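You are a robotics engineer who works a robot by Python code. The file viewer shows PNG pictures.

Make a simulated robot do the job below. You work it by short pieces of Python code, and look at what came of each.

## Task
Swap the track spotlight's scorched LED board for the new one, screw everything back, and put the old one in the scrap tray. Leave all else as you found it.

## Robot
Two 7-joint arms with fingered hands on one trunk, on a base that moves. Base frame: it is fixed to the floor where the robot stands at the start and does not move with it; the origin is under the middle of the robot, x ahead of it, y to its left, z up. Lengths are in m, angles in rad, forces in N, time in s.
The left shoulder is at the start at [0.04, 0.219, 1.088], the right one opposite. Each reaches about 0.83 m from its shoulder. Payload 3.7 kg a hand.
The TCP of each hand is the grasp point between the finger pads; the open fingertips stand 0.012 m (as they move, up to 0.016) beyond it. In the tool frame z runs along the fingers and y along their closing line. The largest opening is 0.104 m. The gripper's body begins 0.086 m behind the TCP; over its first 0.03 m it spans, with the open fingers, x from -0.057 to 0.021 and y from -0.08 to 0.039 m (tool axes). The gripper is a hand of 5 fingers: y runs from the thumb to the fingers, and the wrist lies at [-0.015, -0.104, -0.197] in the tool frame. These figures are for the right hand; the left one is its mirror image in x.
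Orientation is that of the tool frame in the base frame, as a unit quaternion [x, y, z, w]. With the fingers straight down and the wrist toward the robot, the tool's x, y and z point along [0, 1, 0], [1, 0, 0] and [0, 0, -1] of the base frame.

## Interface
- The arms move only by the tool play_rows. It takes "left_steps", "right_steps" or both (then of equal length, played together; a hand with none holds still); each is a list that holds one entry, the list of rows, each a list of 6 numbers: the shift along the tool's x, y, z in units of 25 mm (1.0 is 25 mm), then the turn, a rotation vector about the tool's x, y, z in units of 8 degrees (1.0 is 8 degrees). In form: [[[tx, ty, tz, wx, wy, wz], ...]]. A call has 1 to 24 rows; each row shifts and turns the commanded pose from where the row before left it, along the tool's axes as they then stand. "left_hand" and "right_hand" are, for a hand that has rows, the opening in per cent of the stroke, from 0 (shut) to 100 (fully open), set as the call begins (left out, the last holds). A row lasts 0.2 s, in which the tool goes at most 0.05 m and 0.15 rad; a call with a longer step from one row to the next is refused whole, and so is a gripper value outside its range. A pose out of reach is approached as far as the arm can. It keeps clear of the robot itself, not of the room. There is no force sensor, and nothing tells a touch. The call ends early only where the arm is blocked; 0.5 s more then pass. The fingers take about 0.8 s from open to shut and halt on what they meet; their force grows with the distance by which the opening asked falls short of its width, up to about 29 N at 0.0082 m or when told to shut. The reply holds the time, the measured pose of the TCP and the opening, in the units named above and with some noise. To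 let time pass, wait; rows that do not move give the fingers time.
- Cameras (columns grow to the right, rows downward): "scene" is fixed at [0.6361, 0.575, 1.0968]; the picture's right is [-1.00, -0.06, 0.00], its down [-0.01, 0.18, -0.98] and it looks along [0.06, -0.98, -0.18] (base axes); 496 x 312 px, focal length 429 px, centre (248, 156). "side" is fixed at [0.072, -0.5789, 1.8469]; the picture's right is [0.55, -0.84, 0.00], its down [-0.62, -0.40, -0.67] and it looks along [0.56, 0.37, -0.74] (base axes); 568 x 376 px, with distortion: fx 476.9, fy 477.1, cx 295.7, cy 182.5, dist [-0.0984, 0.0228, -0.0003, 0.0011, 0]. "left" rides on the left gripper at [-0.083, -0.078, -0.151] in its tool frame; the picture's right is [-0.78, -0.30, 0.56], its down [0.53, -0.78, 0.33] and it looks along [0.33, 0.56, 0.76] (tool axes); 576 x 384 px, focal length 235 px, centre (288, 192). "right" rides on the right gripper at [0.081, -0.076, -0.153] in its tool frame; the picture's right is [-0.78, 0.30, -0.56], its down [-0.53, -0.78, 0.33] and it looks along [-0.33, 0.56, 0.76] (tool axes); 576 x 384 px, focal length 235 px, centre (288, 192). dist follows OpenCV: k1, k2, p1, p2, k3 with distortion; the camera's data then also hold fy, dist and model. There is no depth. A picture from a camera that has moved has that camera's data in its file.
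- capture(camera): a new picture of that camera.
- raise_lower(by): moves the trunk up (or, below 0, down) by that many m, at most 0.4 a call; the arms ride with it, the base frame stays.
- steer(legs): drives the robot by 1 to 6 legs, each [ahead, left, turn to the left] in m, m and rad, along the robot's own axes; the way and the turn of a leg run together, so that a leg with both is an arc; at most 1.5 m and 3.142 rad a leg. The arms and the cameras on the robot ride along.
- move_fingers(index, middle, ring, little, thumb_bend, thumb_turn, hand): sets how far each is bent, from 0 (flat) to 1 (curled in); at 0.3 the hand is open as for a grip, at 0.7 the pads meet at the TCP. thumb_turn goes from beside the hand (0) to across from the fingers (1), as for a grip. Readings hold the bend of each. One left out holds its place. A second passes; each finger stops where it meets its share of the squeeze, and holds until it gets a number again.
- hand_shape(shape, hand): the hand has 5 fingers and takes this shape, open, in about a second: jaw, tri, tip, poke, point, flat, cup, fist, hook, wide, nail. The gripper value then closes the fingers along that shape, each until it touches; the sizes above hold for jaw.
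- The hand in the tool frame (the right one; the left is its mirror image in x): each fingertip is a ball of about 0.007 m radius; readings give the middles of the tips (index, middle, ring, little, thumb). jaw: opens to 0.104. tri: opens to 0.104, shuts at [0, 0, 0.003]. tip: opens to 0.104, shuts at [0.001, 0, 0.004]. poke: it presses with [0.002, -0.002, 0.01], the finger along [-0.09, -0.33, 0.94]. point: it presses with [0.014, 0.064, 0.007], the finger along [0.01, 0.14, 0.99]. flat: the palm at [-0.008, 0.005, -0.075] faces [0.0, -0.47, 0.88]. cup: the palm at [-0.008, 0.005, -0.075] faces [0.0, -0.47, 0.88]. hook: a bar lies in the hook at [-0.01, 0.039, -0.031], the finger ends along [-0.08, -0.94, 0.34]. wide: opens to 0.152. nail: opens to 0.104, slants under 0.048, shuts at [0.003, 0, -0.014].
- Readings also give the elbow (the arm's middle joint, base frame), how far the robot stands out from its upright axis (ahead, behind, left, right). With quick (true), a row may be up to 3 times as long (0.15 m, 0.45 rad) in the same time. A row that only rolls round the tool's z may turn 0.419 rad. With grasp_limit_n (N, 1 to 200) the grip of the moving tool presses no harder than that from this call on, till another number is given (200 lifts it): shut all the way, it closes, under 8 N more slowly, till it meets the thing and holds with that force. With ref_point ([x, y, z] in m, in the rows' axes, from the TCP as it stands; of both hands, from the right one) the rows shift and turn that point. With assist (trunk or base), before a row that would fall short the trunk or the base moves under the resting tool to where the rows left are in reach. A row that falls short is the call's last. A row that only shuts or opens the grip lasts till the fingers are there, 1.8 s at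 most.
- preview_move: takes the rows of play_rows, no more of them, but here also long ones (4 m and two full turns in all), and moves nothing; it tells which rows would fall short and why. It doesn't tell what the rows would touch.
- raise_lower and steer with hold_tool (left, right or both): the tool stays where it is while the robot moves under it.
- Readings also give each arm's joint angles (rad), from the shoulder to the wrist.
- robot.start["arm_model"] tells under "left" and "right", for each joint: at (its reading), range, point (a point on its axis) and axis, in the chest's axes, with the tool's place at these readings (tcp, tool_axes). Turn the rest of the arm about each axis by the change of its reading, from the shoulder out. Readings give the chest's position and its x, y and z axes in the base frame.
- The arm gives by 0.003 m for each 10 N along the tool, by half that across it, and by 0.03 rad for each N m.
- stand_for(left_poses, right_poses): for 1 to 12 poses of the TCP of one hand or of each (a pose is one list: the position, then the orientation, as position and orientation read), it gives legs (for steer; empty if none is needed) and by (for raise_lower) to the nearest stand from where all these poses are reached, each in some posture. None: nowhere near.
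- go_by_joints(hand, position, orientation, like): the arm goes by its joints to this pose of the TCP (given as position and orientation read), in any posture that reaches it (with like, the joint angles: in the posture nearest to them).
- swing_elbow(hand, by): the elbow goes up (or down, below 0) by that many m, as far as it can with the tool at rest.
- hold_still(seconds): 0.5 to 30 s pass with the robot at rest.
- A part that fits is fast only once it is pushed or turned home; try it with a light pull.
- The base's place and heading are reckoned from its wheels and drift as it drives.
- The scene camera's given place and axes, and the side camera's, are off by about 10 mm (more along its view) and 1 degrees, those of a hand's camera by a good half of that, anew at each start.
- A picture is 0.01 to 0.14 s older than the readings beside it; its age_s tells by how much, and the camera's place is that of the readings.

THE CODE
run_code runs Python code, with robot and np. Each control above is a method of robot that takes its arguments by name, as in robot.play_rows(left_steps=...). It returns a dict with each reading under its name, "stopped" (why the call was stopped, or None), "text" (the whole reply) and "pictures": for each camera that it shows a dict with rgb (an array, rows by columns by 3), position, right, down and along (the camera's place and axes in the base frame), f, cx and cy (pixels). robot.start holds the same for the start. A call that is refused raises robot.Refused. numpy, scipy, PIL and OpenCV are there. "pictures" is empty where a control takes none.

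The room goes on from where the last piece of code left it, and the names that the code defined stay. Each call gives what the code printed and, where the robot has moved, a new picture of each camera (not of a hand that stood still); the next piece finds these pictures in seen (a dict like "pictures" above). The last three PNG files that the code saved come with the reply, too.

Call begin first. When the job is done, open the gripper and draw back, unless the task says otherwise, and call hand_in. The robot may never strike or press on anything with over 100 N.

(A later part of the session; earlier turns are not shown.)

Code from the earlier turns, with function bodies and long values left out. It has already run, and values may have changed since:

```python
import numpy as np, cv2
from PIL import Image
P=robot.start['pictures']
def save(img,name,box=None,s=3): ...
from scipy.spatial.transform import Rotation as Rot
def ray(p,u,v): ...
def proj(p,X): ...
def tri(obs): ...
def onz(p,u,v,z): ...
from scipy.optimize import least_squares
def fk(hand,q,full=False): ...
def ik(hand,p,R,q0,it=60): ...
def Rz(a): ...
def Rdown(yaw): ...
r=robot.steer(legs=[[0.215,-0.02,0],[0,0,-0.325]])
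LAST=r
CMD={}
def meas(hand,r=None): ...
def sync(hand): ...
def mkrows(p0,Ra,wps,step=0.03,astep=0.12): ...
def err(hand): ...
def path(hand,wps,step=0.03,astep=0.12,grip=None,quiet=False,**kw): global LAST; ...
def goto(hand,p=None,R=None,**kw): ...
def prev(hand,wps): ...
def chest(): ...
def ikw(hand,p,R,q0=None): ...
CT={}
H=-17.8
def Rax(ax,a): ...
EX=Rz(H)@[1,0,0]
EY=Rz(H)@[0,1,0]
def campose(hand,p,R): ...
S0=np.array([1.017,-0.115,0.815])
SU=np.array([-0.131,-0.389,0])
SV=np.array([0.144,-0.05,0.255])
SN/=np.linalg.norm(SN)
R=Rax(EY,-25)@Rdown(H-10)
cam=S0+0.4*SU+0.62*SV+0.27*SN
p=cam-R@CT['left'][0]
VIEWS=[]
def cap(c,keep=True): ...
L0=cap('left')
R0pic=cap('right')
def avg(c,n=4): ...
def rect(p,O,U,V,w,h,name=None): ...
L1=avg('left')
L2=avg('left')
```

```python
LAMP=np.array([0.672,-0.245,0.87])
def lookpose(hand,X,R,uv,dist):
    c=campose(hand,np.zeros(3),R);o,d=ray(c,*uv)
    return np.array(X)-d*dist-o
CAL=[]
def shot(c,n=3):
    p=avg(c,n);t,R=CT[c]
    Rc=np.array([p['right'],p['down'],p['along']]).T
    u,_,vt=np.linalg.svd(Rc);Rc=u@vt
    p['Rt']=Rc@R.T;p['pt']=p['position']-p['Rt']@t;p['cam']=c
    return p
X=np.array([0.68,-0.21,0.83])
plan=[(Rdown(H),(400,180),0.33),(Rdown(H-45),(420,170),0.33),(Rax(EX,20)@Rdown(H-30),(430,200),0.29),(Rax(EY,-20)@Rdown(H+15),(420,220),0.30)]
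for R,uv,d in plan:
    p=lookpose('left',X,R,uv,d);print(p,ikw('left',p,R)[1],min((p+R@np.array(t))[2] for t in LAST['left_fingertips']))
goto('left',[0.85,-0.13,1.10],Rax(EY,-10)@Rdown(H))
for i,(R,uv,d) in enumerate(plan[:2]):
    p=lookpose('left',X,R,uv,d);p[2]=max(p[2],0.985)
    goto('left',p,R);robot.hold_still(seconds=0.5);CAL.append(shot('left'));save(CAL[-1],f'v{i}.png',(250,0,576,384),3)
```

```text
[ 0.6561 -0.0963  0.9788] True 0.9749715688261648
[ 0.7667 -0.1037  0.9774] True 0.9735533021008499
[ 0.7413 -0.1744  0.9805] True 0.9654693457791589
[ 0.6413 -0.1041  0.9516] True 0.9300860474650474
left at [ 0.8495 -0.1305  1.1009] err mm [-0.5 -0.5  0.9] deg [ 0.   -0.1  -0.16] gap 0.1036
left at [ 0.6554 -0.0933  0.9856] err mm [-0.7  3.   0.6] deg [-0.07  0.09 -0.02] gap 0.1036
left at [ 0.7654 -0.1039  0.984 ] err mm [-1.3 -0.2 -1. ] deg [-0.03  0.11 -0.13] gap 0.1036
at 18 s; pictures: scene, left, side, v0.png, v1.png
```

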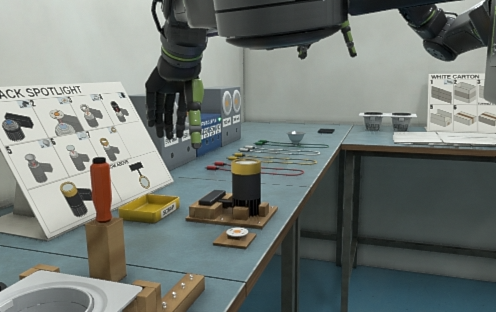

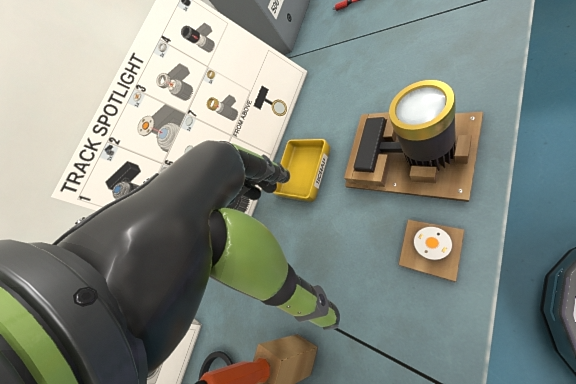

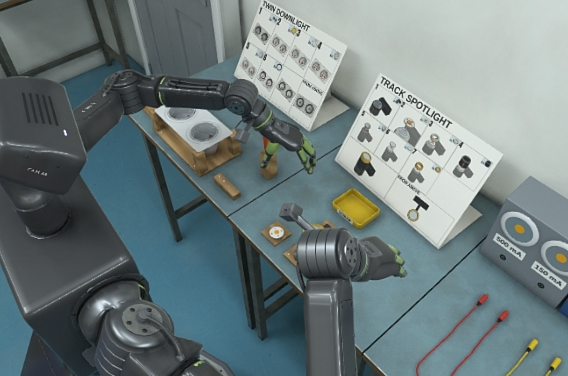

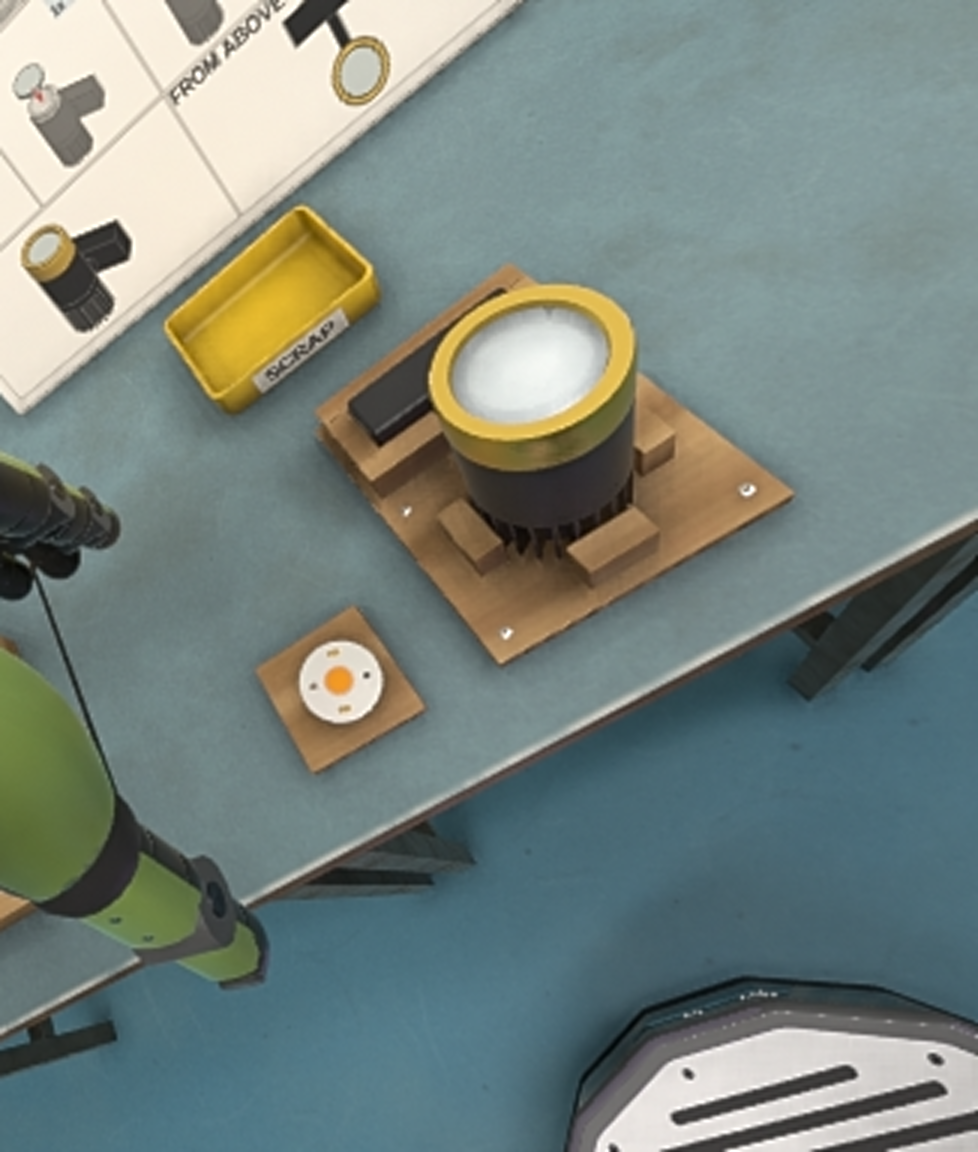

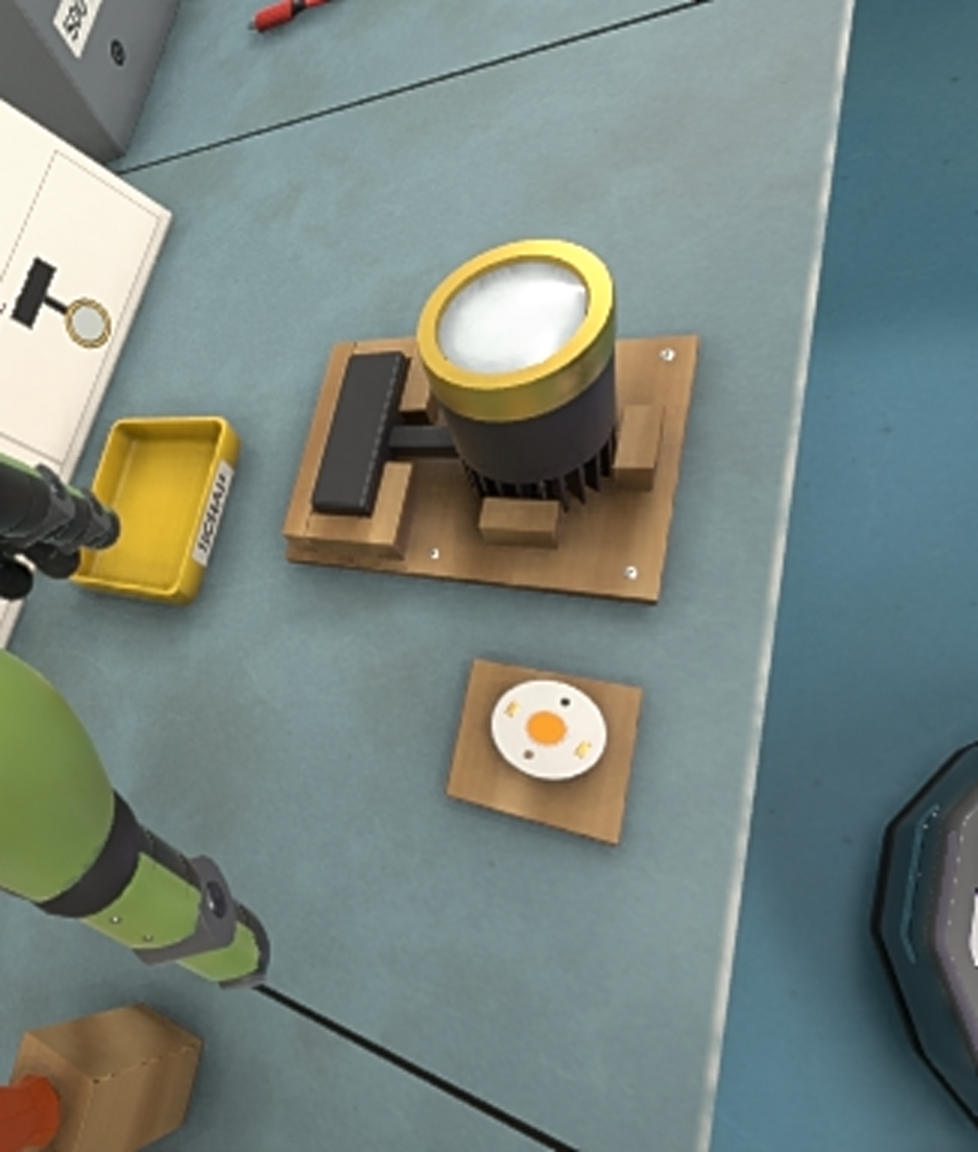

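```python
A=[];B=[];Cq=[]
for i in range(8):
    rr=robot.capture(camera='left');pp=rr['pictures']['left']
    if i==0:print(rr.keys(),rr['text'][:300])
    B.append(np.r_[pp['position'],pp['along']])
print(np.array(B))
for i in range(5):
    rr=robot.hold_still(seconds=0.5);A.append(np.r_[rr['left_position'],rr['left_orientation'],rr['chest position']])
print(np.array(A));print(CMD['left'][0],CMD['left'][0]+CMD['left'][1]@[-0.083,-0.078,-0.151])
```

```text
dict_keys(['stopped', 'text', 'taken', 'pictures']) taken
[[ 0.6571 -0.0718  1.1356  0.5494 -0.3427 -0.7621]
 [ 0.6571 -0.0718  1.1356  0.5494 -0.3427 -0.7621]
 [ 0.6571 -0.0718  1.1356  0.5494 -0.3427 -0.7621]
 [ 0.6571 -0.0718  1.1356  0.5494 -0.3427 -0.7621]
 [ 0.6571 -0.0718  1.1356  0.5494 -0.3427 -0.7621]
 [ 0.6571 -0.0718  1.1356  0.5494 -0.3427 -0.7621]
 [ 0.6571 -0.0718  1.1356  0.5494 -0.3427 -0.7621]
 [ 0.6571 -0.0718  1.1356  0.5494 -0.3427 -0.7621]]
[[ 0.7651 -0.1041  0.9841  0.972   0.234  -0.001   0.      0.2135 -0.0202  1.1979]
 [ 0.7651 -0.1041  0.9841  0.972   0.234  -0.001   0.      0.2135 -0.0202  1.1979]
 [ 0.7651 -0.1041  0.9841  0.972   0.234  -0.001   0.      0.2135 -0.0202  1.1979]
 [ 0.7651 -0.1041  0.9841  0.972   0.234  -0.001   0.      0.2135 -0.0202  1.1979]
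 [ 0.7651 -0.1041  0.9841  0.972   0.234  -0.001   0.      0.2135 -0.0202  1.1979]]
[ 0.7667 -0.1037  0.985 ] [ 0.6572 -0.0723  1.136 ]
at 20 s; pictures: scene, side
```

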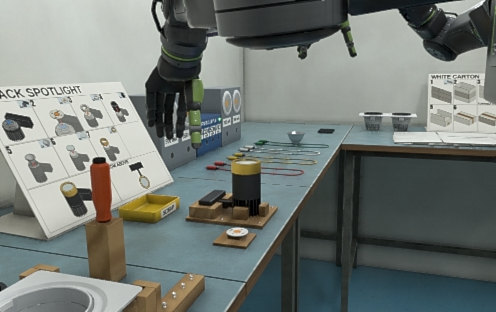

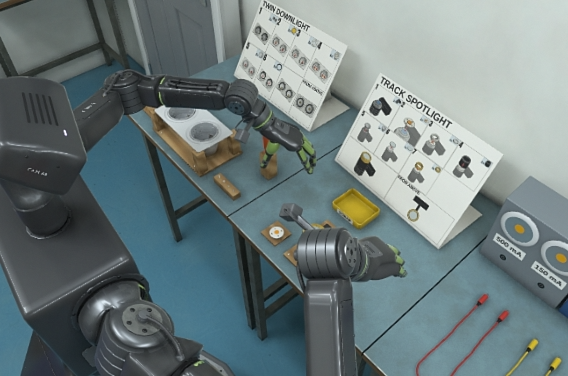

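```python
LOG={'left':[],'right':[]}
def camR(p):
    Rc=np.array([p['right'],p['down'],p['along']]).T;u,_,vt=np.linalg.svd(Rc);return u@vt
def logp(hand,p):
    LOG[hand].append((meas(hand),(np.array(p['position']),camR(p)),CMD[hand]))
plan=[(Rax(EX,20)@Rdown(H-30),(430,200),0.29),(Rax(EY,-20)@Rdown(H+15),(420,220),0.34),(Rax(EY,10)@Rdown(H+10),(380,100),0.36),(Rax(EX,-20)@Rdown(H-20),(440,230),0.33),(Rax(EY,-30)@Rdown(H-20),(400,290),0.30),(Rdown(H-20),(480,150),0.30)]
for i,(R,uv,d) in enumerate(plan):
    p=lookpose('left',X,R,uv,d)
    low=min((p+R@np.array(t))[2] for t in LAST['left_fingertips']);p[2]+=max(0,0.965-low)
    print(p,ikw('left',p,R)[1])
    if p[0]>0.76 and p[1]>-0.09: print('skip');continue
    goto('left',p,R);LAST=robot.hold_still(seconds=0.5);CAL.append(shot('left'));logp('left',CAL[-1])
im=np.vstack([np.hstack([c['rgb'] for c in CAL[2:5]]),np.hstack([c['rgb'] for c in CAL[-3:]])]);save(im,'a.png',s=1)
for (p,R),(pc,Rc),(pm,Rm) in LOG['left']:
    print(R.T@(pc-p),Rm.T@(pc-pm),np.degrees(Rot.from_matrix(Rc@CT['left'][1].T@Rm.T).as_rotvec()),np.degrees(Rot.from_matrix(Rc@CT['left'][1].T@R.T).as_rotvec()))
```

```text
[ 0.7413 -0.1744  0.9805] True
left at [ 0.7407 -0.1745  0.9784] err mm [-0.6 -0.1 -2.1] deg [-0.08 -0.14 -0.09] gap 0.1036
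[ 0.6191 -0.0983  0.9866] True
left at [ 0.6158 -0.0972  0.9866] err mm [-3.3  1.1  0. ] deg [-0.32 -0.1   0.12] gap 0.1036
[ 0.5653 -0.0585  0.9788] True
left at [ 0.5621 -0.0573  0.9786] err mm [-3.2  1.2 -0.2] deg [-0.21  0.13 -0.08] gap 0.1036
[ 0.7698 -0.0846  0.9739] True
skip
[ 0.668  -0.1915  0.9947] True
left at [ 0.6668 -0.1911  0.993 ] err mm [-1.2  0.4 -1.7] deg [ 0.03 -0.2  -0.05] gap 0.1036
[ 0.7651 -0.0569  0.9688] True
skip
[-0.0824 -0.0773 -0.1507] [-0.0838 -0.0776 -0.1497] [-0.0623 -0.2376 -0.1526] [ 0.0157 -0.1017 -0.059 ]
[-0.0829 -0.0759 -0.151 ] [-0.0816 -0.0793 -0.1523] [-0.1455 -0.0784 -0.0517] [ 0.0695 -0.0463 -0.0188]
[-0.0822 -0.0776 -0.1524] [-0.0815 -0.0798 -0.1516] [-0.0215 -0.025   0.0221] [ 0.0136 -0.1399 -0.0474]
[-0.0817 -0.077  -0.1506] [-0.0817 -0.0795 -0.1503] [-0.0775 -0.2355 -0.02  ] [ 0.0116 -0.0029 -0.0441]
at 30 s; pictures: scene, left, side, a.png
```

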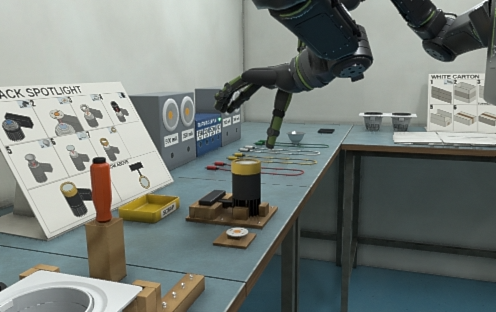

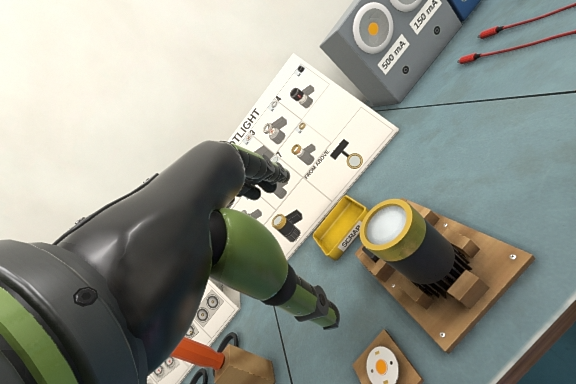

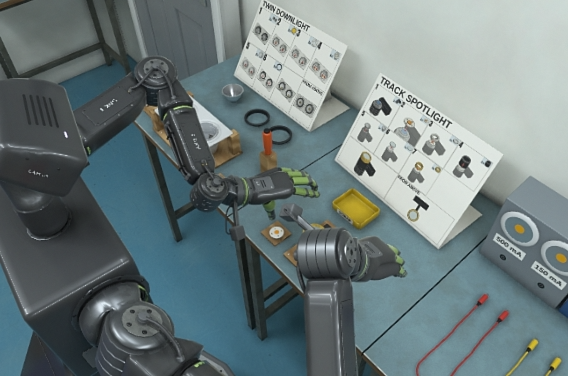

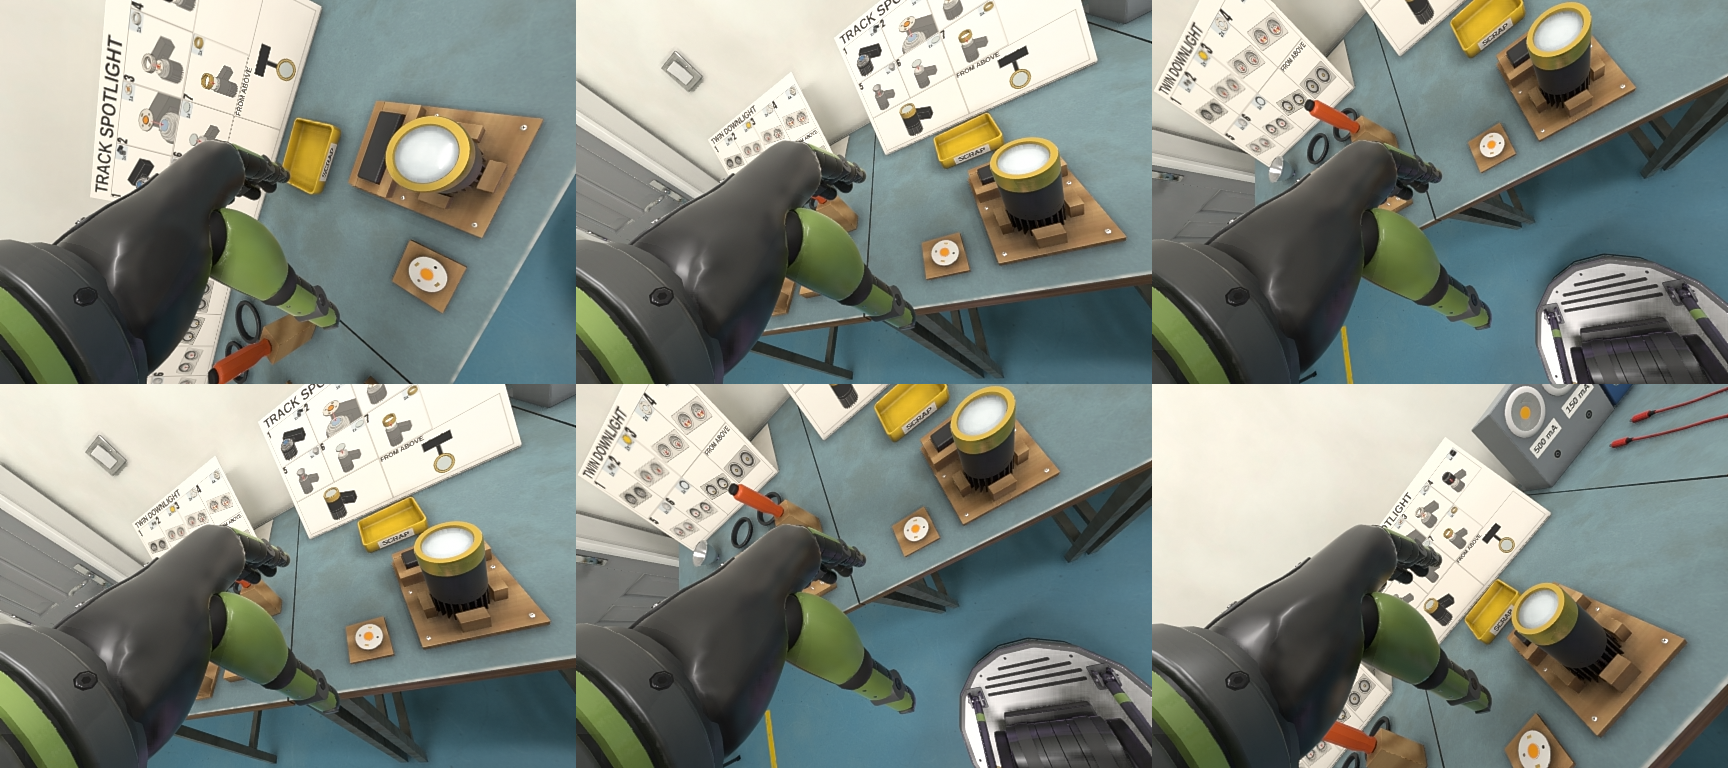

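```python
goto('left',[0.58,0.02,1.08],Rdown(H))
def Mir(R):  # mirror of a left pose about the robot's forward plane
    M=Rz(H)@np.diag([1,-1,1.])@Rz(-H);return M@R@np.diag([-1,1,1.])
X=np.array([0.675,-0.22,0.83])
plan=[(Rdown(H),(176,180),0.32),(Rdown(H+35),(156,170),0.32),(Rax(EX,-20)@Rdown(H+25),(146,200),0.29),(Rax(EY,-20)@Rdown(H-15),(156,220),0.32),(Rax(EY,10)@Rdown(H-10),(196,100),0.34),(Rdown(H-40),(200,150),0.32),(Rax(EY,-30)@Rdown(H+20),(176,270),0.30)]
n0=len(CAL)
for i,(R,uv,d) in enumerate(plan):
    p=lookpose('right',X,R,uv,d)
    low=min((p+R@np.array(t))[2] for t in LAST['right_fingertips']);p[2]+=max(0,0.965-low)
    q,ok=ikw('right',p,R);print(p,ok,q)
    if not ok: continue
    if not goto('right',p,R):break
    LAST=robot.hold_still(seconds=0.5);CAL.append(shot('right'));logp('right',CAL[-1])
ims=[c['rgb'] for c in CAL[n0:]];ims+=[ims[0]*0]*(9-len(ims))
save(np.vstack([np.hstack(ims[i:i+3]) for i in(0,3,6)]),'a.png',s=1)
for (p,R),(pc,Rc),(pm,Rm) in LOG['right']:
    print(R.T@(pc-p),Rm.T@(pc-pm),np.degrees(Rot.from_matrix(Rc@CT['right'][1].T@Rm.T).as_rotvec()),np.degrees(Rot.from_matrix(Rc@CT['right'][1].T@R.T).as_rotvec()))
```

```text
left at [ 0.5983 -0.0267  1.06  ] err mm [ 18.3 -46.7 -20. ] deg [-0.82 -6.27 -4.56] gap 0.1036
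[ 0.5906 -0.2988  0.9686] True [ 0.9318  0.7454 -0.9501  2.2191 -2.4812  1.7054 -2.0349]
right at [ 0.5896 -0.2974  0.969 ] err mm [-1.   1.4  0.4] deg [-0.    0.   -0.02] gap 0.1035
[ 0.6607 -0.3552  0.9686] True [ 1.0615  0.8431 -0.9673  1.7762 -1.9793  1.195  -2.952 ]
right at [ 0.6607 -0.3535  0.9702] err mm [0.  1.7 1.6] deg [-0.07 -0.09 -0.11] gap 0.1035
[ 0.6916 -0.2867  0.9798] True [ 1.2217  0.461  -1.1373  1.7204 -2.3905  1.6362 -2.6357]
right at [ 0.6892 -0.2839  0.9807] err mm [-2.4  2.8  0.9] deg [ 0.06  0.02 -0.05] gap 0.1035
[ 0.5696 -0.2785  0.9861] False [ 1.3279  0.7441 -1.612   2.4633 -2.8049  1.8574 -1.2804]
[ 0.5006 -0.2783  0.9783] True [ 1.0748  0.7931 -1.0654  2.427  -2.2077  1.957  -1.6373]
right at [ 0.5008 -0.2787  0.978 ] err mm [ 0.2 -0.4 -0.3] deg [-0.26  0.06  0.07] gap 0.1035
[ 0.5398 -0.1896  0.9686] True [ 1.6447  0.2798 -1.7447  2.186  -1.9428  1.9561 -0.5798]
right at [ 0.5401 -0.1896  0.9695] err mm [0.3 0.  0.9] deg [-0.39  0.12 -0.26] gap 0.1035
[ 0.6377 -0.2408  0.9941] False [ 2.1944  0.2598 -2.5156  2.3041 -2.8123  1.1836 -0.9151]
[ 0.0816 -0.0758 -0.1542] [ 0.0825 -0.0771 -0.1548] [ 0.162   0.1006 -0.2066] [ 0.162   0.1006 -0.1877]
[ 0.0815 -0.0761 -0.153 ] [ 0.0838 -0.0756 -0.1542] [-0.0243 -0.0095 -0.3625] [ 0.044   0.0826 -0.2481]
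[ 0.0815 -0.0751 -0.1542] [ 0.0841 -0.0764 -0.1561] [ 0.0195  0.0853 -0.3165] [-0.0131 -0.0895 -0.1662]
[ 0.0828 -0.0769 -0.1552] [ 0.083  -0.0773 -0.1546] [-0.2154  0.0245 -0.1418] [-0.0649  0.1477 -0.0958]
[ 0.0827 -0.0774 -0.1547] [ 0.0839 -0.078  -0.1546] [-0.4467  0.1315 -0.3495] [ 0.0572  0.0375 -0.198 ]
at 44 s; pictures: scene, right, left, side, a.png
```

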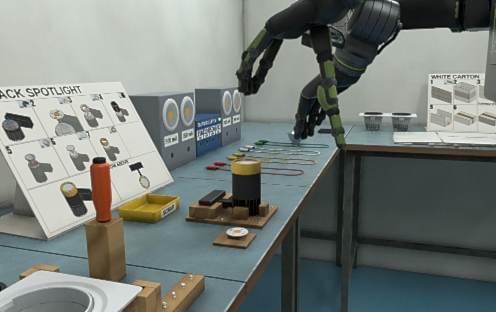

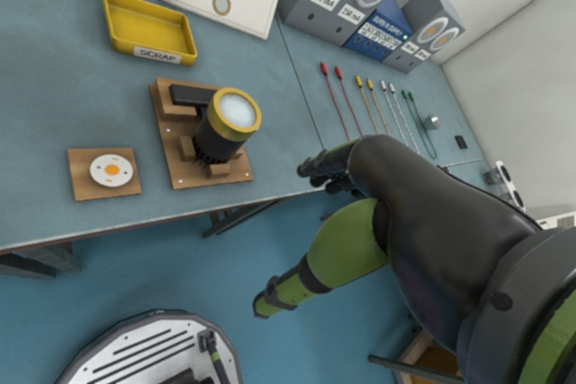

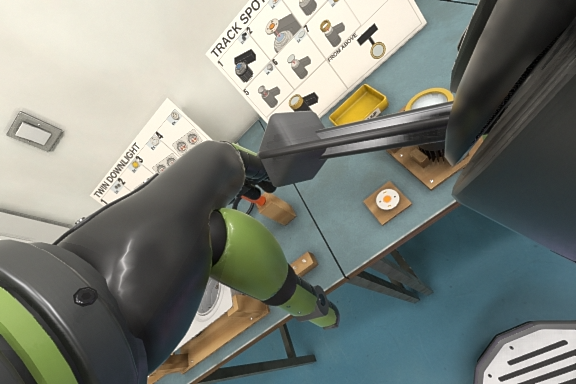

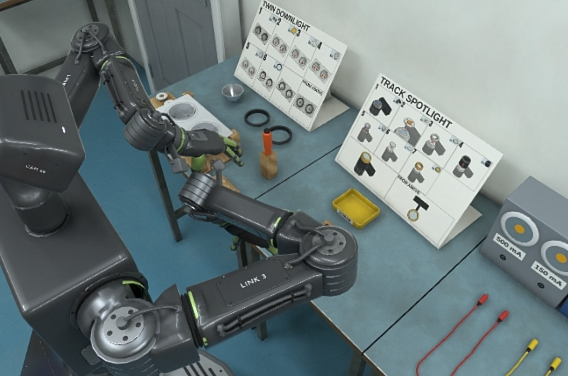

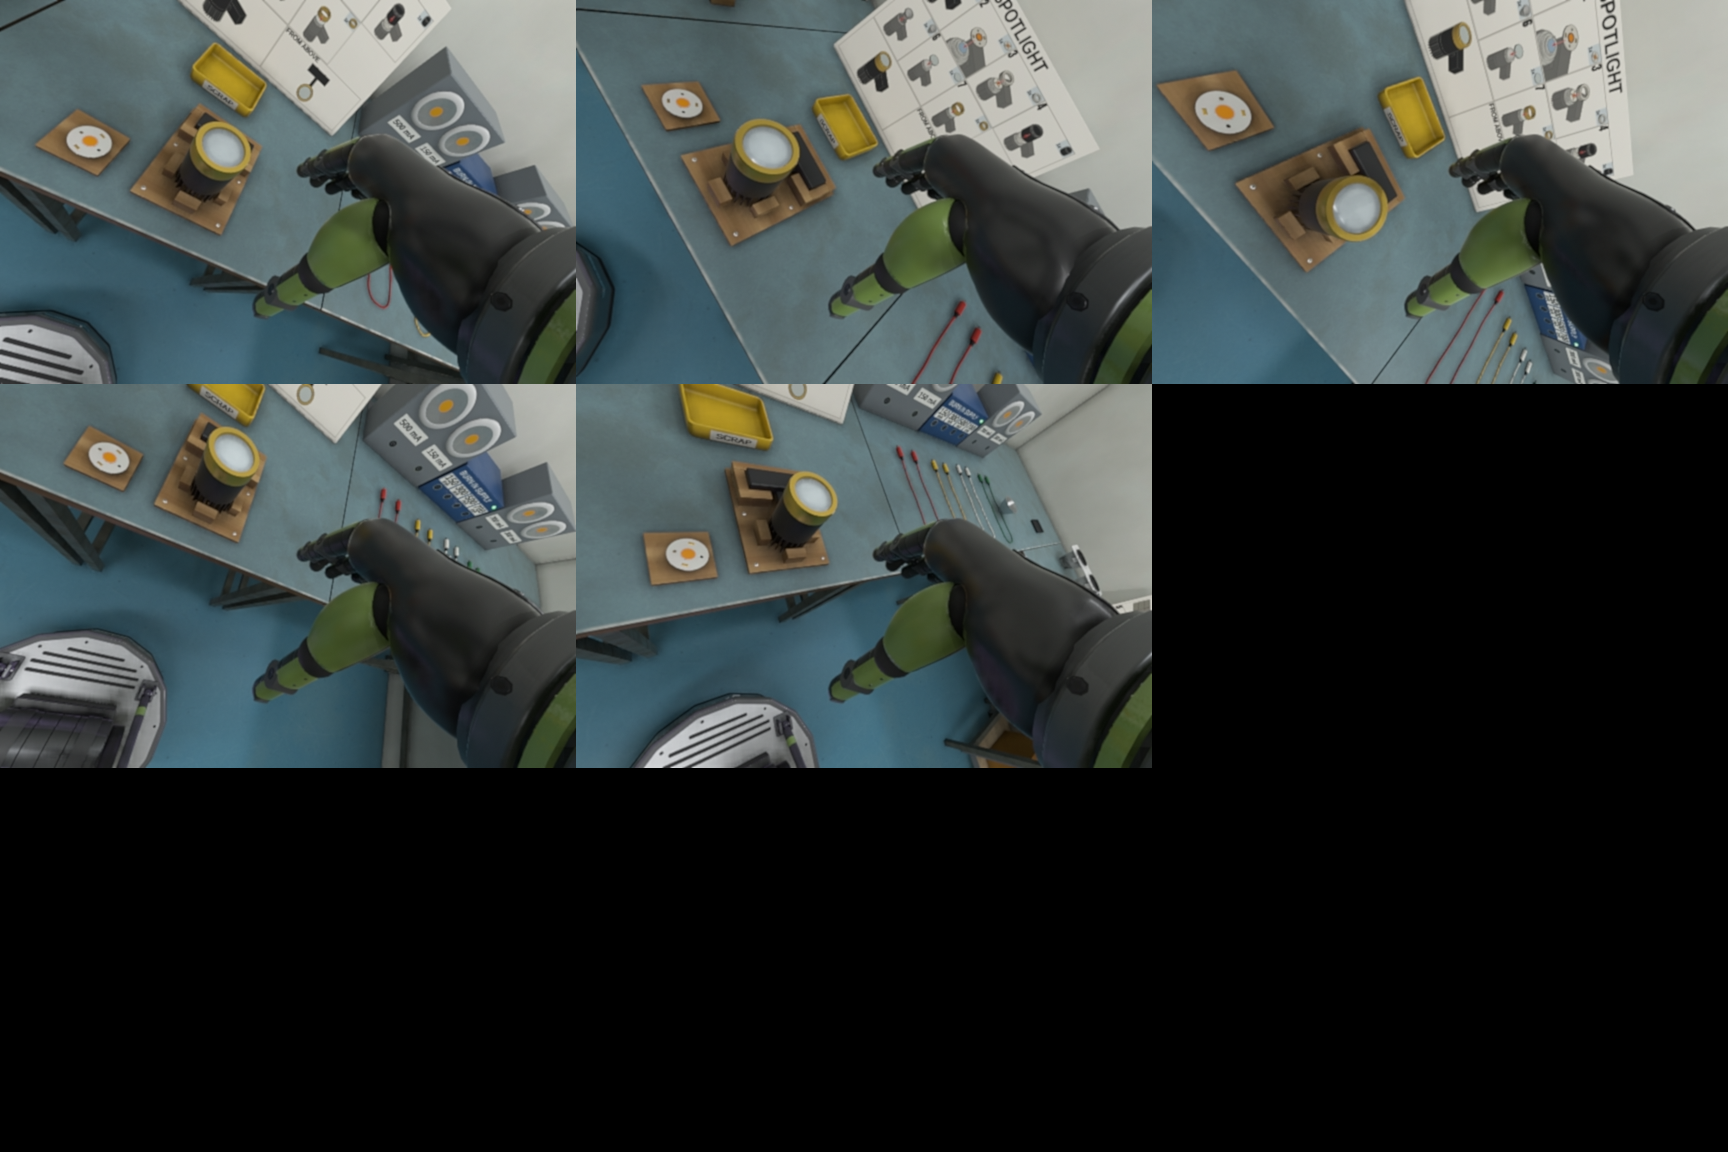

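```python
print(LAST['text'])
# first estimates from the two enlarged left views (crop x0=250, scale 3)
f=lambda u,v:(250+u/3,v/3)
pairs={'s1':((506,633),(631,573)),'s2':((748,490),(668,355)),'s3':((406,511),(435,553)),'led':((338.5,680.5),(547,728)),'h1':((313.5,686),(529,755)),'h2':((367,675.5),(565,702))}
PT={}
for k,(a,b) in pairs.items():
    PT[k],e=tri([(CAL[0],*f(*a)),(CAL[1],*f(*b))]);print(k,PT[k],e)
def tiles(views,PT,keys,r=12,s=6,obs=None,name='a.png'):
    rows=[]
    for k in keys:
        row=[]
        for i,c in enumerate(views):
            u,v=proj(c,PT[k]) if obs is None or (i,k) not in obs else obs[(i,k)]
            M=np.array([[1/s,0,u-0.5-r+0.5/s],[0,1/s,v-0.5-r+0.5/s]])
            t=cv2.warpAffine(c['rgb'],M,(2*r*s,2*r*s),flags=cv2.INTER_CUBIC|cv2.WARP_INVERSE_MAP)
            col=(255,0,0) if obs is None or (i,k) in obs else (0,0,255)
            cv2.circle(t,(r*s,r*s),1,col,-1);cv2.putText(t,f'{i}{k}',(2,12),0,0.45,(255,0,255),1);row.append(t)
        rows.append(np.hstack(row))
    Image.fromarray(np.vstack(rows)).save(name)
tiles(CAL,PT,['s1','s2','s3','led'],r=16,s=5)
```

```text
time: 44.2
left_position: [0.5988, -0.0244, 1.059]
left_orientation: [0.829, 0.556, 0.04, 0.039]
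left_finger_gap: 0.1036
left_shape: jaw
left_bend: [0.3, 0.3, 0.3, 0.3, 0.3, 0.97]
left_fingertips: [[-0.0053, 0.0576, 0.0038], [0.011, 0.0597, 0.0038], [0.0277, 0.0596, -0.0008], [0.0427, 0.0564, -0.0197], [-0.0001, -0.0593, 0.0021]]
left_joint angles: [1.894, 0.754, -1.681, 2.515, 1.051, -1.557, 1.698]
left_elbow: [0.603, 0.3005, 1.2738]
right_position: [0.5399, -0.1897, 0.9695]
right_orientation: [0.961, 0.276, -0.002, 0.004]
right_finger_gap: 0.1035
right_shape: jaw
right_bend: [0.3, 0.3, 0.3, 0.3, 0.3, 0.97]
right_fingertips: [[0.0061, 0.0579, 0.0033], [-0.0114, 0.059, 0.0036], [-0.0286, 0.0588, 0.0], [-0.0436, 0.0572, -0.0192], [-0.0008, -0.0595, 0.0015]]
right_joint angles: [1.574, 0.276, -1.7, 2.18, -1.988, 2.023, -0.597]
right_elbow: [0.4569, -0.3993, 1.2009]
trunk travel left (down, up): [-0.438, 0.033]
robot x, y, heading: [0.211, -0.0189, -0.31]
stands out: [0.446, 0.316, 0.488, 0.35]
chest position: [0.2132, -0.0191, 1.201]
chest axes: [[0.9521, -0.3057, -0.0022], [0.3057, 0.9521, -0.0007], [0.0023, 0.0, 1.0]]
s1 [ 0.6431 -0.1927  0.8052] [array([-0.3,  3.3]), array([-2.7, -2.7])]
s2 [ 0.6174 -0.2893  0.8061] [array([-0.4,  3.6]), array([-2.4, -2.3])]
s3 [ 0.715  -0.2119  0.806 ] [array([-0.2,  2.9]), array([-2. , -2.3])]
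led [ 0.678  -0.1295  0.8138] [array([-0.4,  3. ]), array([-2.7, -3.1])]
h1 [ 0.6853 -0.1193  0.8125] [array([-0.5,  3.1]), array([-2.7, -3.3])]
h2 [ 0.671  -0.1399  0.8113] [array([-0.4,  3. ]), array([-2.7, -3. ])]
at 44 s; pictures: a.png
```

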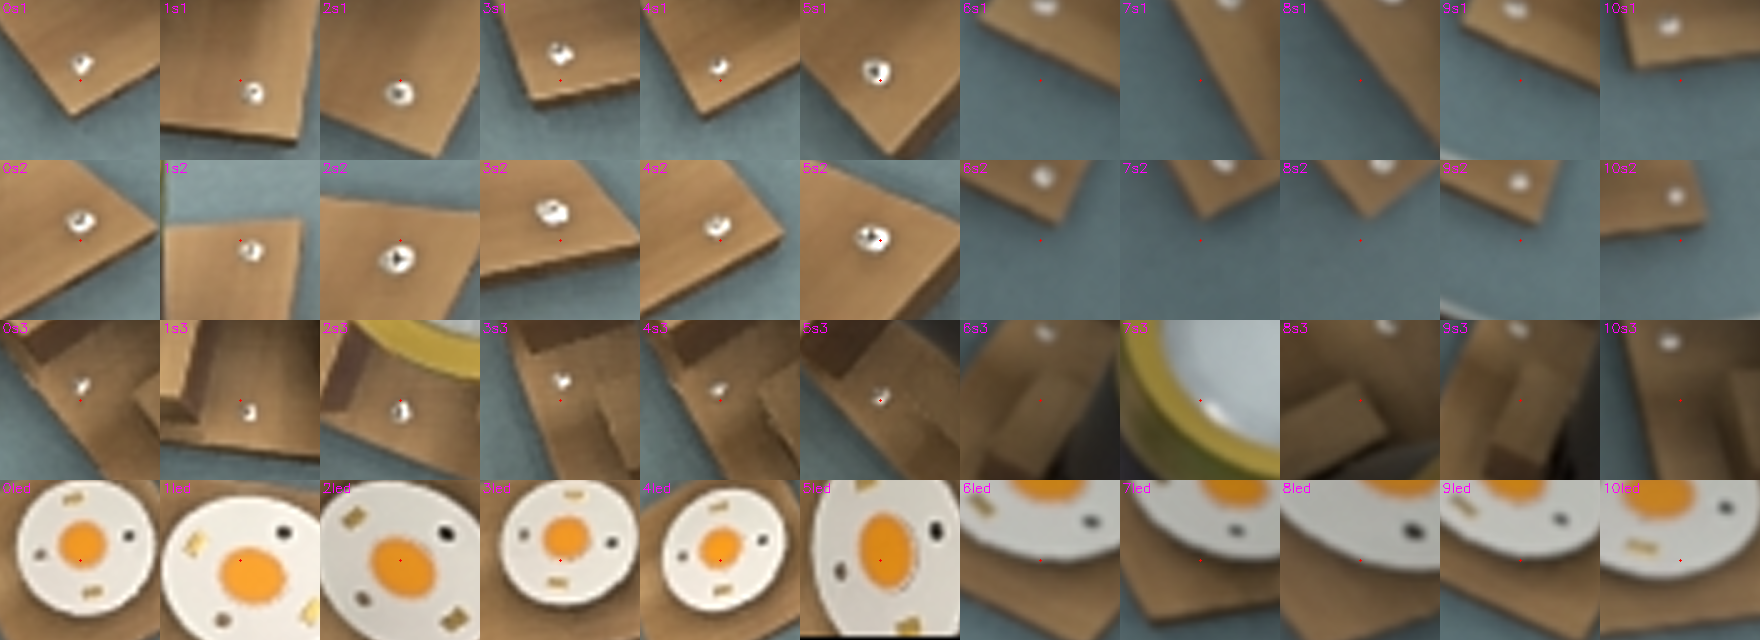

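```python
def blob(c,uv,score,r,thr=0.5):
    im=c['rgb'].astype(float);u,v=int(uv[0]),int(uv[1])
    x0,y0=max(u-r,0),max(v-r,0);w=score(im[y0:v+r+1,x0:u+r+1])
    if w.size<9:return None
    lo,hi=np.median(w),w.max()
    m=(w>lo+thr*(hi-lo)).astype(np.uint8)
    n,lab=cv2.connectedComponents(m);k=lab[np.unravel_index(w.argmax(),w.shape)]
    mm=cv2.dilate((lab==k).astype(np.uint8),np.ones((3,3)))>0
    ww=np.clip((w-lo)/(hi-lo)-0.2,0,0.6)*mm
    yy,xx=np.mgrid[:w.shape[0],:w.shape[1]]
    return np.array([(ww*xx).sum()/ww.sum()+x0+.5,(ww*yy).sum()/ww.sum()+y0+.5])
def orange(im): return np.clip(im[...,0]-im[...,2]-90,0,60)
blue=lambda im:np.minimum(im[...,2],170)
dark=lambda im:-im[...,0]
OBS={}
for i,c in enumerate(CAL):
    off=np.array([0,-15]) if c['cam']=='right' else np.zeros(2)
    u=blob(c,proj(c,PT['led'])+off,orange,16);OBS[(i,'led')]=u
    d=u-proj(c,PT['led'])
    for k in('s1','s2','s3'):
        if (i,k)==(7,'s3'):continue
        OBS[(i,k)]=blob(c,proj(c,PT[k])+d,blue,6)
    for k in('h1','h2'):
        OBS[(i,k)]=blob(c,proj(c,PT[k])+d,dark,3)
tiles(CAL,PT,['s1','s2','s3','led','h1','h2'],r=10,s=8,obs=OBS)
HE={'left':np.zeros(6),'right':np.zeros(6)}
def corr(p,he=None):
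    he=HE[p['cam']] if he is None else he
    Rc=camR(p);q=dict(p);R2=Rc@cv2.Rodrigues(np.array(he[3:6],float))[0]
    q['position']=np.array(p['position'])+Rc@he[:3];q['right'],q['down'],q['along']=R2.T
    return q
def BA(views,OBS,PT,wt={}):
    keys=sorted({k for _,k in OBS});
    def un(x): return {'left':x[:6],'right':x[6:12]},{k:x[12+3*j:15+3*j] for j,k in enumerate(keys)}
    def res(x):
        he,pt=un(x);cs=[corr(c,he[c['cam']]) for c in views]
        r=[(proj(cs[i],pt[k])-uv)*wt.get(k,1) for (i,k),uv in OBS.items()]
        return np.r_[np.ravel(r),0.3*x[:12]/np.array([.006]*3+[.01]*3+[.006]*3+[.01]*3)]
    x0=np.r_[HE['left'],HE['right'],np.ravel([PT[k] for k in keys])]
    s=least_squares(res,x0,x_scale=0.001,loss='soft_l1',f_scale=0.5)
    he,pt=un(s.x);r=s.fun[:-12].reshape(-1,2);sd=np.sqrt(np.diag(np.linalg.inv(s.jac.T@s.jac)))*r.std()
    print('rms',r.std(),'sd',sd[:15]*1000)
    for i in range(len(views)): print(i,np.round(np.mean([rr for rr,(j,k) in zip(r,OBS) if j==i],0),2),end='; ')
    print();return he,pt,r
he,pt,r=BA(CAL,OBS,PT,{'s3':0.5});print(he,pt)
```

```text
rms 0.32614939732419096 sd [0.9261 0.9766 0.4831 2.5898 2.8913 1.7622 1.0288 1.0466 0.6565 2.7342 3.1099 2.4841 0.2673 0.2424 0.5872]
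0 [-0.32  0.79]; 1 [-0.25 -0.37]; 2 [0.36 0.  ]; 3 [ 0.12 -0.04]; 4 [-0.03  0.01]; 5 [ 0.   -0.05]; 6 [-0.37 -0.19]; 7 [ 0.18 -0.09]; 8 [0.15 0.13]; 9 [0.44 0.09]; 10 [-0.28 -0.02]; 
{'left': array([-0.0082,  0.0021,  0.0004,  0.0036, -0.0055,  0.0042]), 'right': array([-0.0039,  0.0046, -0.0001, -0.0116, -0.0021, -0.0065])} {'h1': array([ 0.6928, -0.1142,  0.8164]), 'h2': array([ 0.6783, -0.1344,  0.8161]), 'led': array([ 0.6857, -0.1241,  0.8165]), 's1': array([ 0.6497, -0.1868,  0.8098]), 's2': array([ 0.6241, -0.283 ,  0.8097]), 's3': array([ 0.7216, -0.2061,  0.8103])}
at 44 s; pictures: a.png
```

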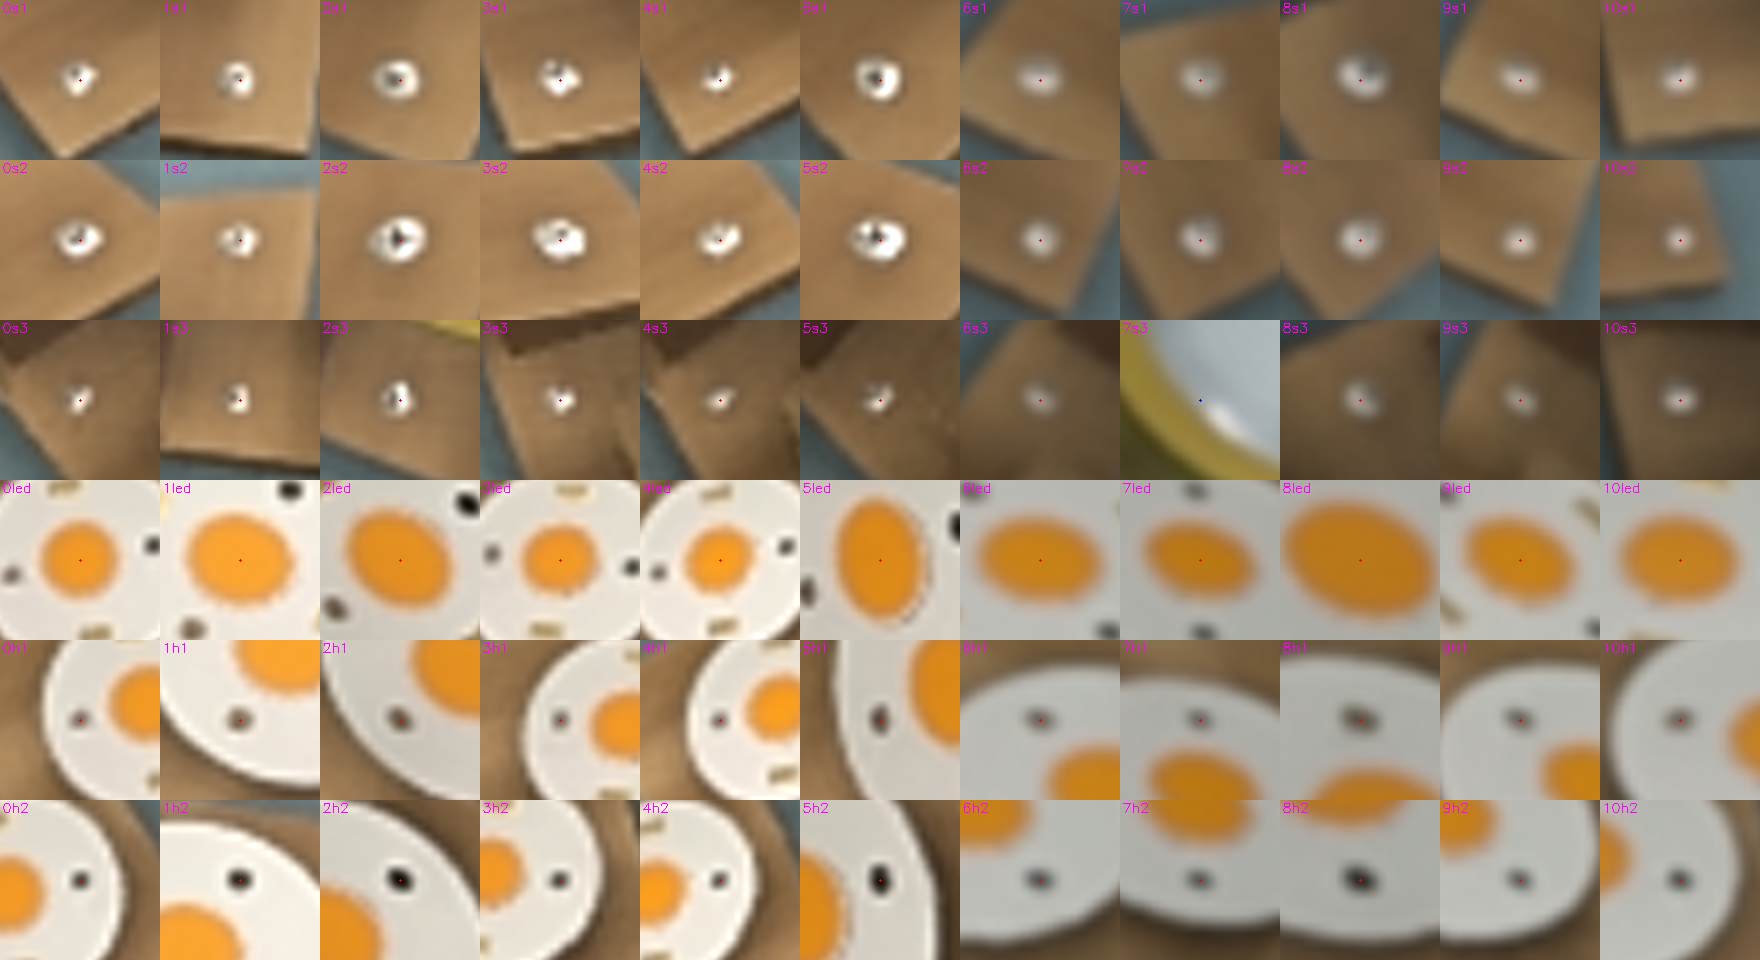

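```python
HE.update(he);PT.update(pt)
for p_,c_ in((L0,'left'),(L1,'left'),(L2,'left'),(R0pic,'right')):
    p_['cam']=c_;CAL.append(p_)
cs=[corr(c) for c in CAL]
for i in(11,14):
    c=cs[i]
    for k in('s1','s2','s3','led'):
        u=proj(c,PT[k])
        if 12<u[0]<564 and 12<u[1]<372 and (i,k)!=(14,'s3'): OBS[(i,k)]=blob(c,u,orange if k=='led' else blue,10 if k=='led' else 3)
# sheet plane from three corners
bl,e1=tri([(cs[0],250+20/3,413/3),(cs[3],884-576,154),(cs[13],408,331),(cs[7],834-576,44)])
br,e2=tri([(cs[1],250+173/3,215/3),(cs[5],398.5,129.5),(cs[6],333,135),(cs[11],439.5,69)])
tr,e3=tri([(cs[5],295,53),(cs[7],1099-576,148),(cs[14],328,3)])
print(bl,e1,br,e2,tr,e3)
SU=br-bl;SV=tr-br;SN=np.cross(SU,SV);SN/=np.linalg.norm(SN);S0=bl;print(np.linalg.norm(SU),np.linalg.norm(SV),SU@SV,SN)
# hand masks
HM={'left':np.zeros((384,576),np.uint8),'right':np.zeros((384,576),np.uint8)}
cv2.fillPoly(HM['left'],[np.array([[0,230],[50,225],[150,170],[200,133],[250,138],[298,170],[285,200],[255,215],[300,265],[348,310],[340,338],[290,322],[215,290],[190,345],[165,384],[0,384]])],1)
HM['right']=HM['left'][:,::-1].copy();HM['right']=cv2.dilate(HM['right'],np.ones((15,15)))
def patch(c,X,e1,e2,n,res):
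    g=(np.arange(n)-(n-1)/2)*res;uu,vv=np.meshgrid(g,g)
    m=proj(c,X+uu.reshape(-1,1)*e1+vv.reshape(-1,1)*e2).astype(np.float32).reshape(n,n,2)-0.5
    if m.min()<1 or m[...,0].max()>574 or m[...,1].max()>382 or HM[c['cam']][m[...,1].astype(int),m[...,0].astype(int)].any():return None
    return cv2.GaussianBlur(cv2.remap(c['rgb'].astype(np.float32).mean(2),m[...,0],m[...,1],cv2.INTER_CUBIC),(0,0),1.5)
def match(A,B):
    cc=cv2.matchTemplate(B,A,cv2.TM_CCOEFF_NORMED);y,x=np.unravel_index(cc.argmax(),cc.shape)
    if not(0<x<cc.shape[1]-1 and 0<y<cc.shape[0]-1):return None,0
    dx=(cc[y,x-1]-cc[y,x+1])/(2*(cc[y,x-1]+cc[y,x+1]-2*cc[y,x]));dy=(cc[y-1,x]-cc[y+1,x])/(2*(cc[y-1,x]+cc[y+1,x]-2*cc[y,x]))
    return np.array([x+dx-(cc.shape[1]-1)/2,y+dy-(cc.shape[0]-1)/2]),cc.max()
e1=SU/np.linalg.norm(SU);e2=np.cross(SN,e1)
for j,(a,b) in enumerate([(.14,.74),(.37,.74),(.61,.74),(.84,.74),(.14,.47),(.37,.47),(.61,.47),(.25,.18),(.73,.18),(.56,.30)]):
    Xs=S0+a*SU+b*SV;k=f'p{j}'
    ref=[i for i in(12,13,2,11) if patch(cs[i],Xs,e1,e2,70,0.0008) is not None][0];A=patch(cs[ref],Xs,e1,e2,70,0.0008);PT[k]=Xs
    for i,c in enumerate(cs):
        B=patch(c,Xs,e1,e2,90,0.0008)
        if B is None:continue
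        d,q=match(A,B)
        if q>0.9:OBS[(i,k)]=proj(c,Xs+0.0008*(d[0]*e1+d[1]*e2))
    print(k,[i for i,kk in OBS if kk==k])
he,pt,r=BA(CAL,OBS,PT,{'s3':0.5});print(he,{k:pt[k] for k in pairs})
```

```text
[ 1.0136 -0.1081  0.811 ] [array([0.1, 0.7]), array([ 1.5, -0. ]), array([-0.6, -0.3]), array([ 0.3, -1.7])] [ 0.8831 -0.5032  0.8086] [array([ 0.2, -0.2]), array([ 0.6, -0.3]), array([-0.5, -0.5]), array([-0.1, -0.2])] [ 1.0213 -0.5493  1.0665] [array([-1. ,  0.7]), array([ 1.6, -0.3]), array([-0.2,  2. ])]
0.4160934714290994 0.2962327635303968 -0.0004615342320313351 [-0.8275  0.2704  0.492 ]
p0 [3, 11]
p1 [1, 2, 7, 11, 13]
p2 [1, 2, 5, 7, 8, 11, 12]
Traceback (most recent call last):
  File "code14", line 34, in <module>
    ref=[i for i in(12,13,2,11) if patch(cs[i],Xs,e1,e2,70,0.0008) is not None][0];A=patch(cs[ref],Xs,e1,e2,70,0.0008);PT[k]=Xs
        ~~~~~~~~~~~~~~~~~~~~~~~~~~~~~~~~~~~~~~~~~~~~~~~~~~~~~~~~~~~~~~~~~~~~~~~^^^
IndexError: list index out of range
at 44 s; pictures: none, as the robot has not moved
```

```python
OBS={k:v for k,v in OBS.items() if not k[1].startswith('p')}
for j,(a,b) in enumerate([(.14,.74),(.37,.74),(.61,.74),(.84,.74),(.14,.47),(.37,.47),(.61,.47),(.25,.18),(.73,.18),(.56,.30)]):
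    Xs=S0+a*SU+b*SV;k=f'p{j}'
    refs=[i for i in(12,13,2,11,1,5,3,7) if patch(cs[i],Xs,e1,e2,70,0.0007) is not None]
    if not refs:continue
    A=patch(cs[refs[0]],Xs,e1,e2,60,0.0007);o={}
    for i,c in enumerate(cs):
        B=patch(c,Xs,e1,e2,78,0.0007)
        if B is None:continue
        d,q=match(A,B)
        if q>0.9:o[(i,k)]=proj(c,Xs+0.0007*(d[0]*e1+d[1]*e2))
    if len(o)>2:OBS.update(o);PT[k]=Xs
    print(k,[i for i,kk in o])
he,pt,r=BA(CAL,OBS,PT,{'s3':0.5});print(he,{k:pt[k] for k in pairs})
```

```text
p0 [0, 3, 11]
p1 [1, 2, 3, 7, 8, 11, 12, 13]
p2 [1, 2, 5, 7, 8, 11, 12]
p3 [1, 5, 7]
p4 [0, 3, 11, 13]
p5 [0, 3, 7, 8, 11, 12, 13]
p6 [1, 2, 3, 5, 11, 12, 13]
p7 [0, 3, 5, 7, 8, 11, 12, 13]
p8 [1, 2, 3, 5, 6, 11, 14]
p9 [2, 3, 6, 11, 12, 14]
rms 0.33905829891107986 sd [0.3885 0.329  0.2489 0.7115 0.8198 0.6998 0.6001 0.4593 0.3555 1.2715 1.2411 0.8867 0.2584 0.2173 0.5463]
0 [-0.07  0.82]; 1 [-0.21 -0.29]; 2 [0.38 0.06]; 3 [-0.01 -0.13]; 4 [ 0.1  -0.17]; 5 [0.12 0.01]; 6 [-0.32 -0.15]; 7 [ 0.1 -0. ]; 8 [0.14 0.07]; 9 [0.73 0.39]; 10 [-0.29 -0.17]; 11 [-0.32  0.02]; 12 [0.17 0.38]; 13 [-0.2  -0.68]; 14 [-0.31 -0.17]; 
{'left': array([-0.0096,  0.0005,  0.0014, -0.0008, -0.0002,  0.0039]), 'right': array([-0.0028,  0.0057, -0.0004, -0.0072, -0.0031, -0.0082])} {'s1': array([ 0.6497, -0.1874,  0.8097]), 's2': array([ 0.6243, -0.2838,  0.8094]), 's3': array([ 0.7216, -0.2064,  0.8103]), 'led': array([ 0.6854, -0.1245,  0.8169]), 'h1': array([ 0.6925, -0.1145,  0.8167]), 'h2': array([ 0.6781, -0.1348,  0.8164])}
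at 44 s; pictures: none, as the robot has not moved
```

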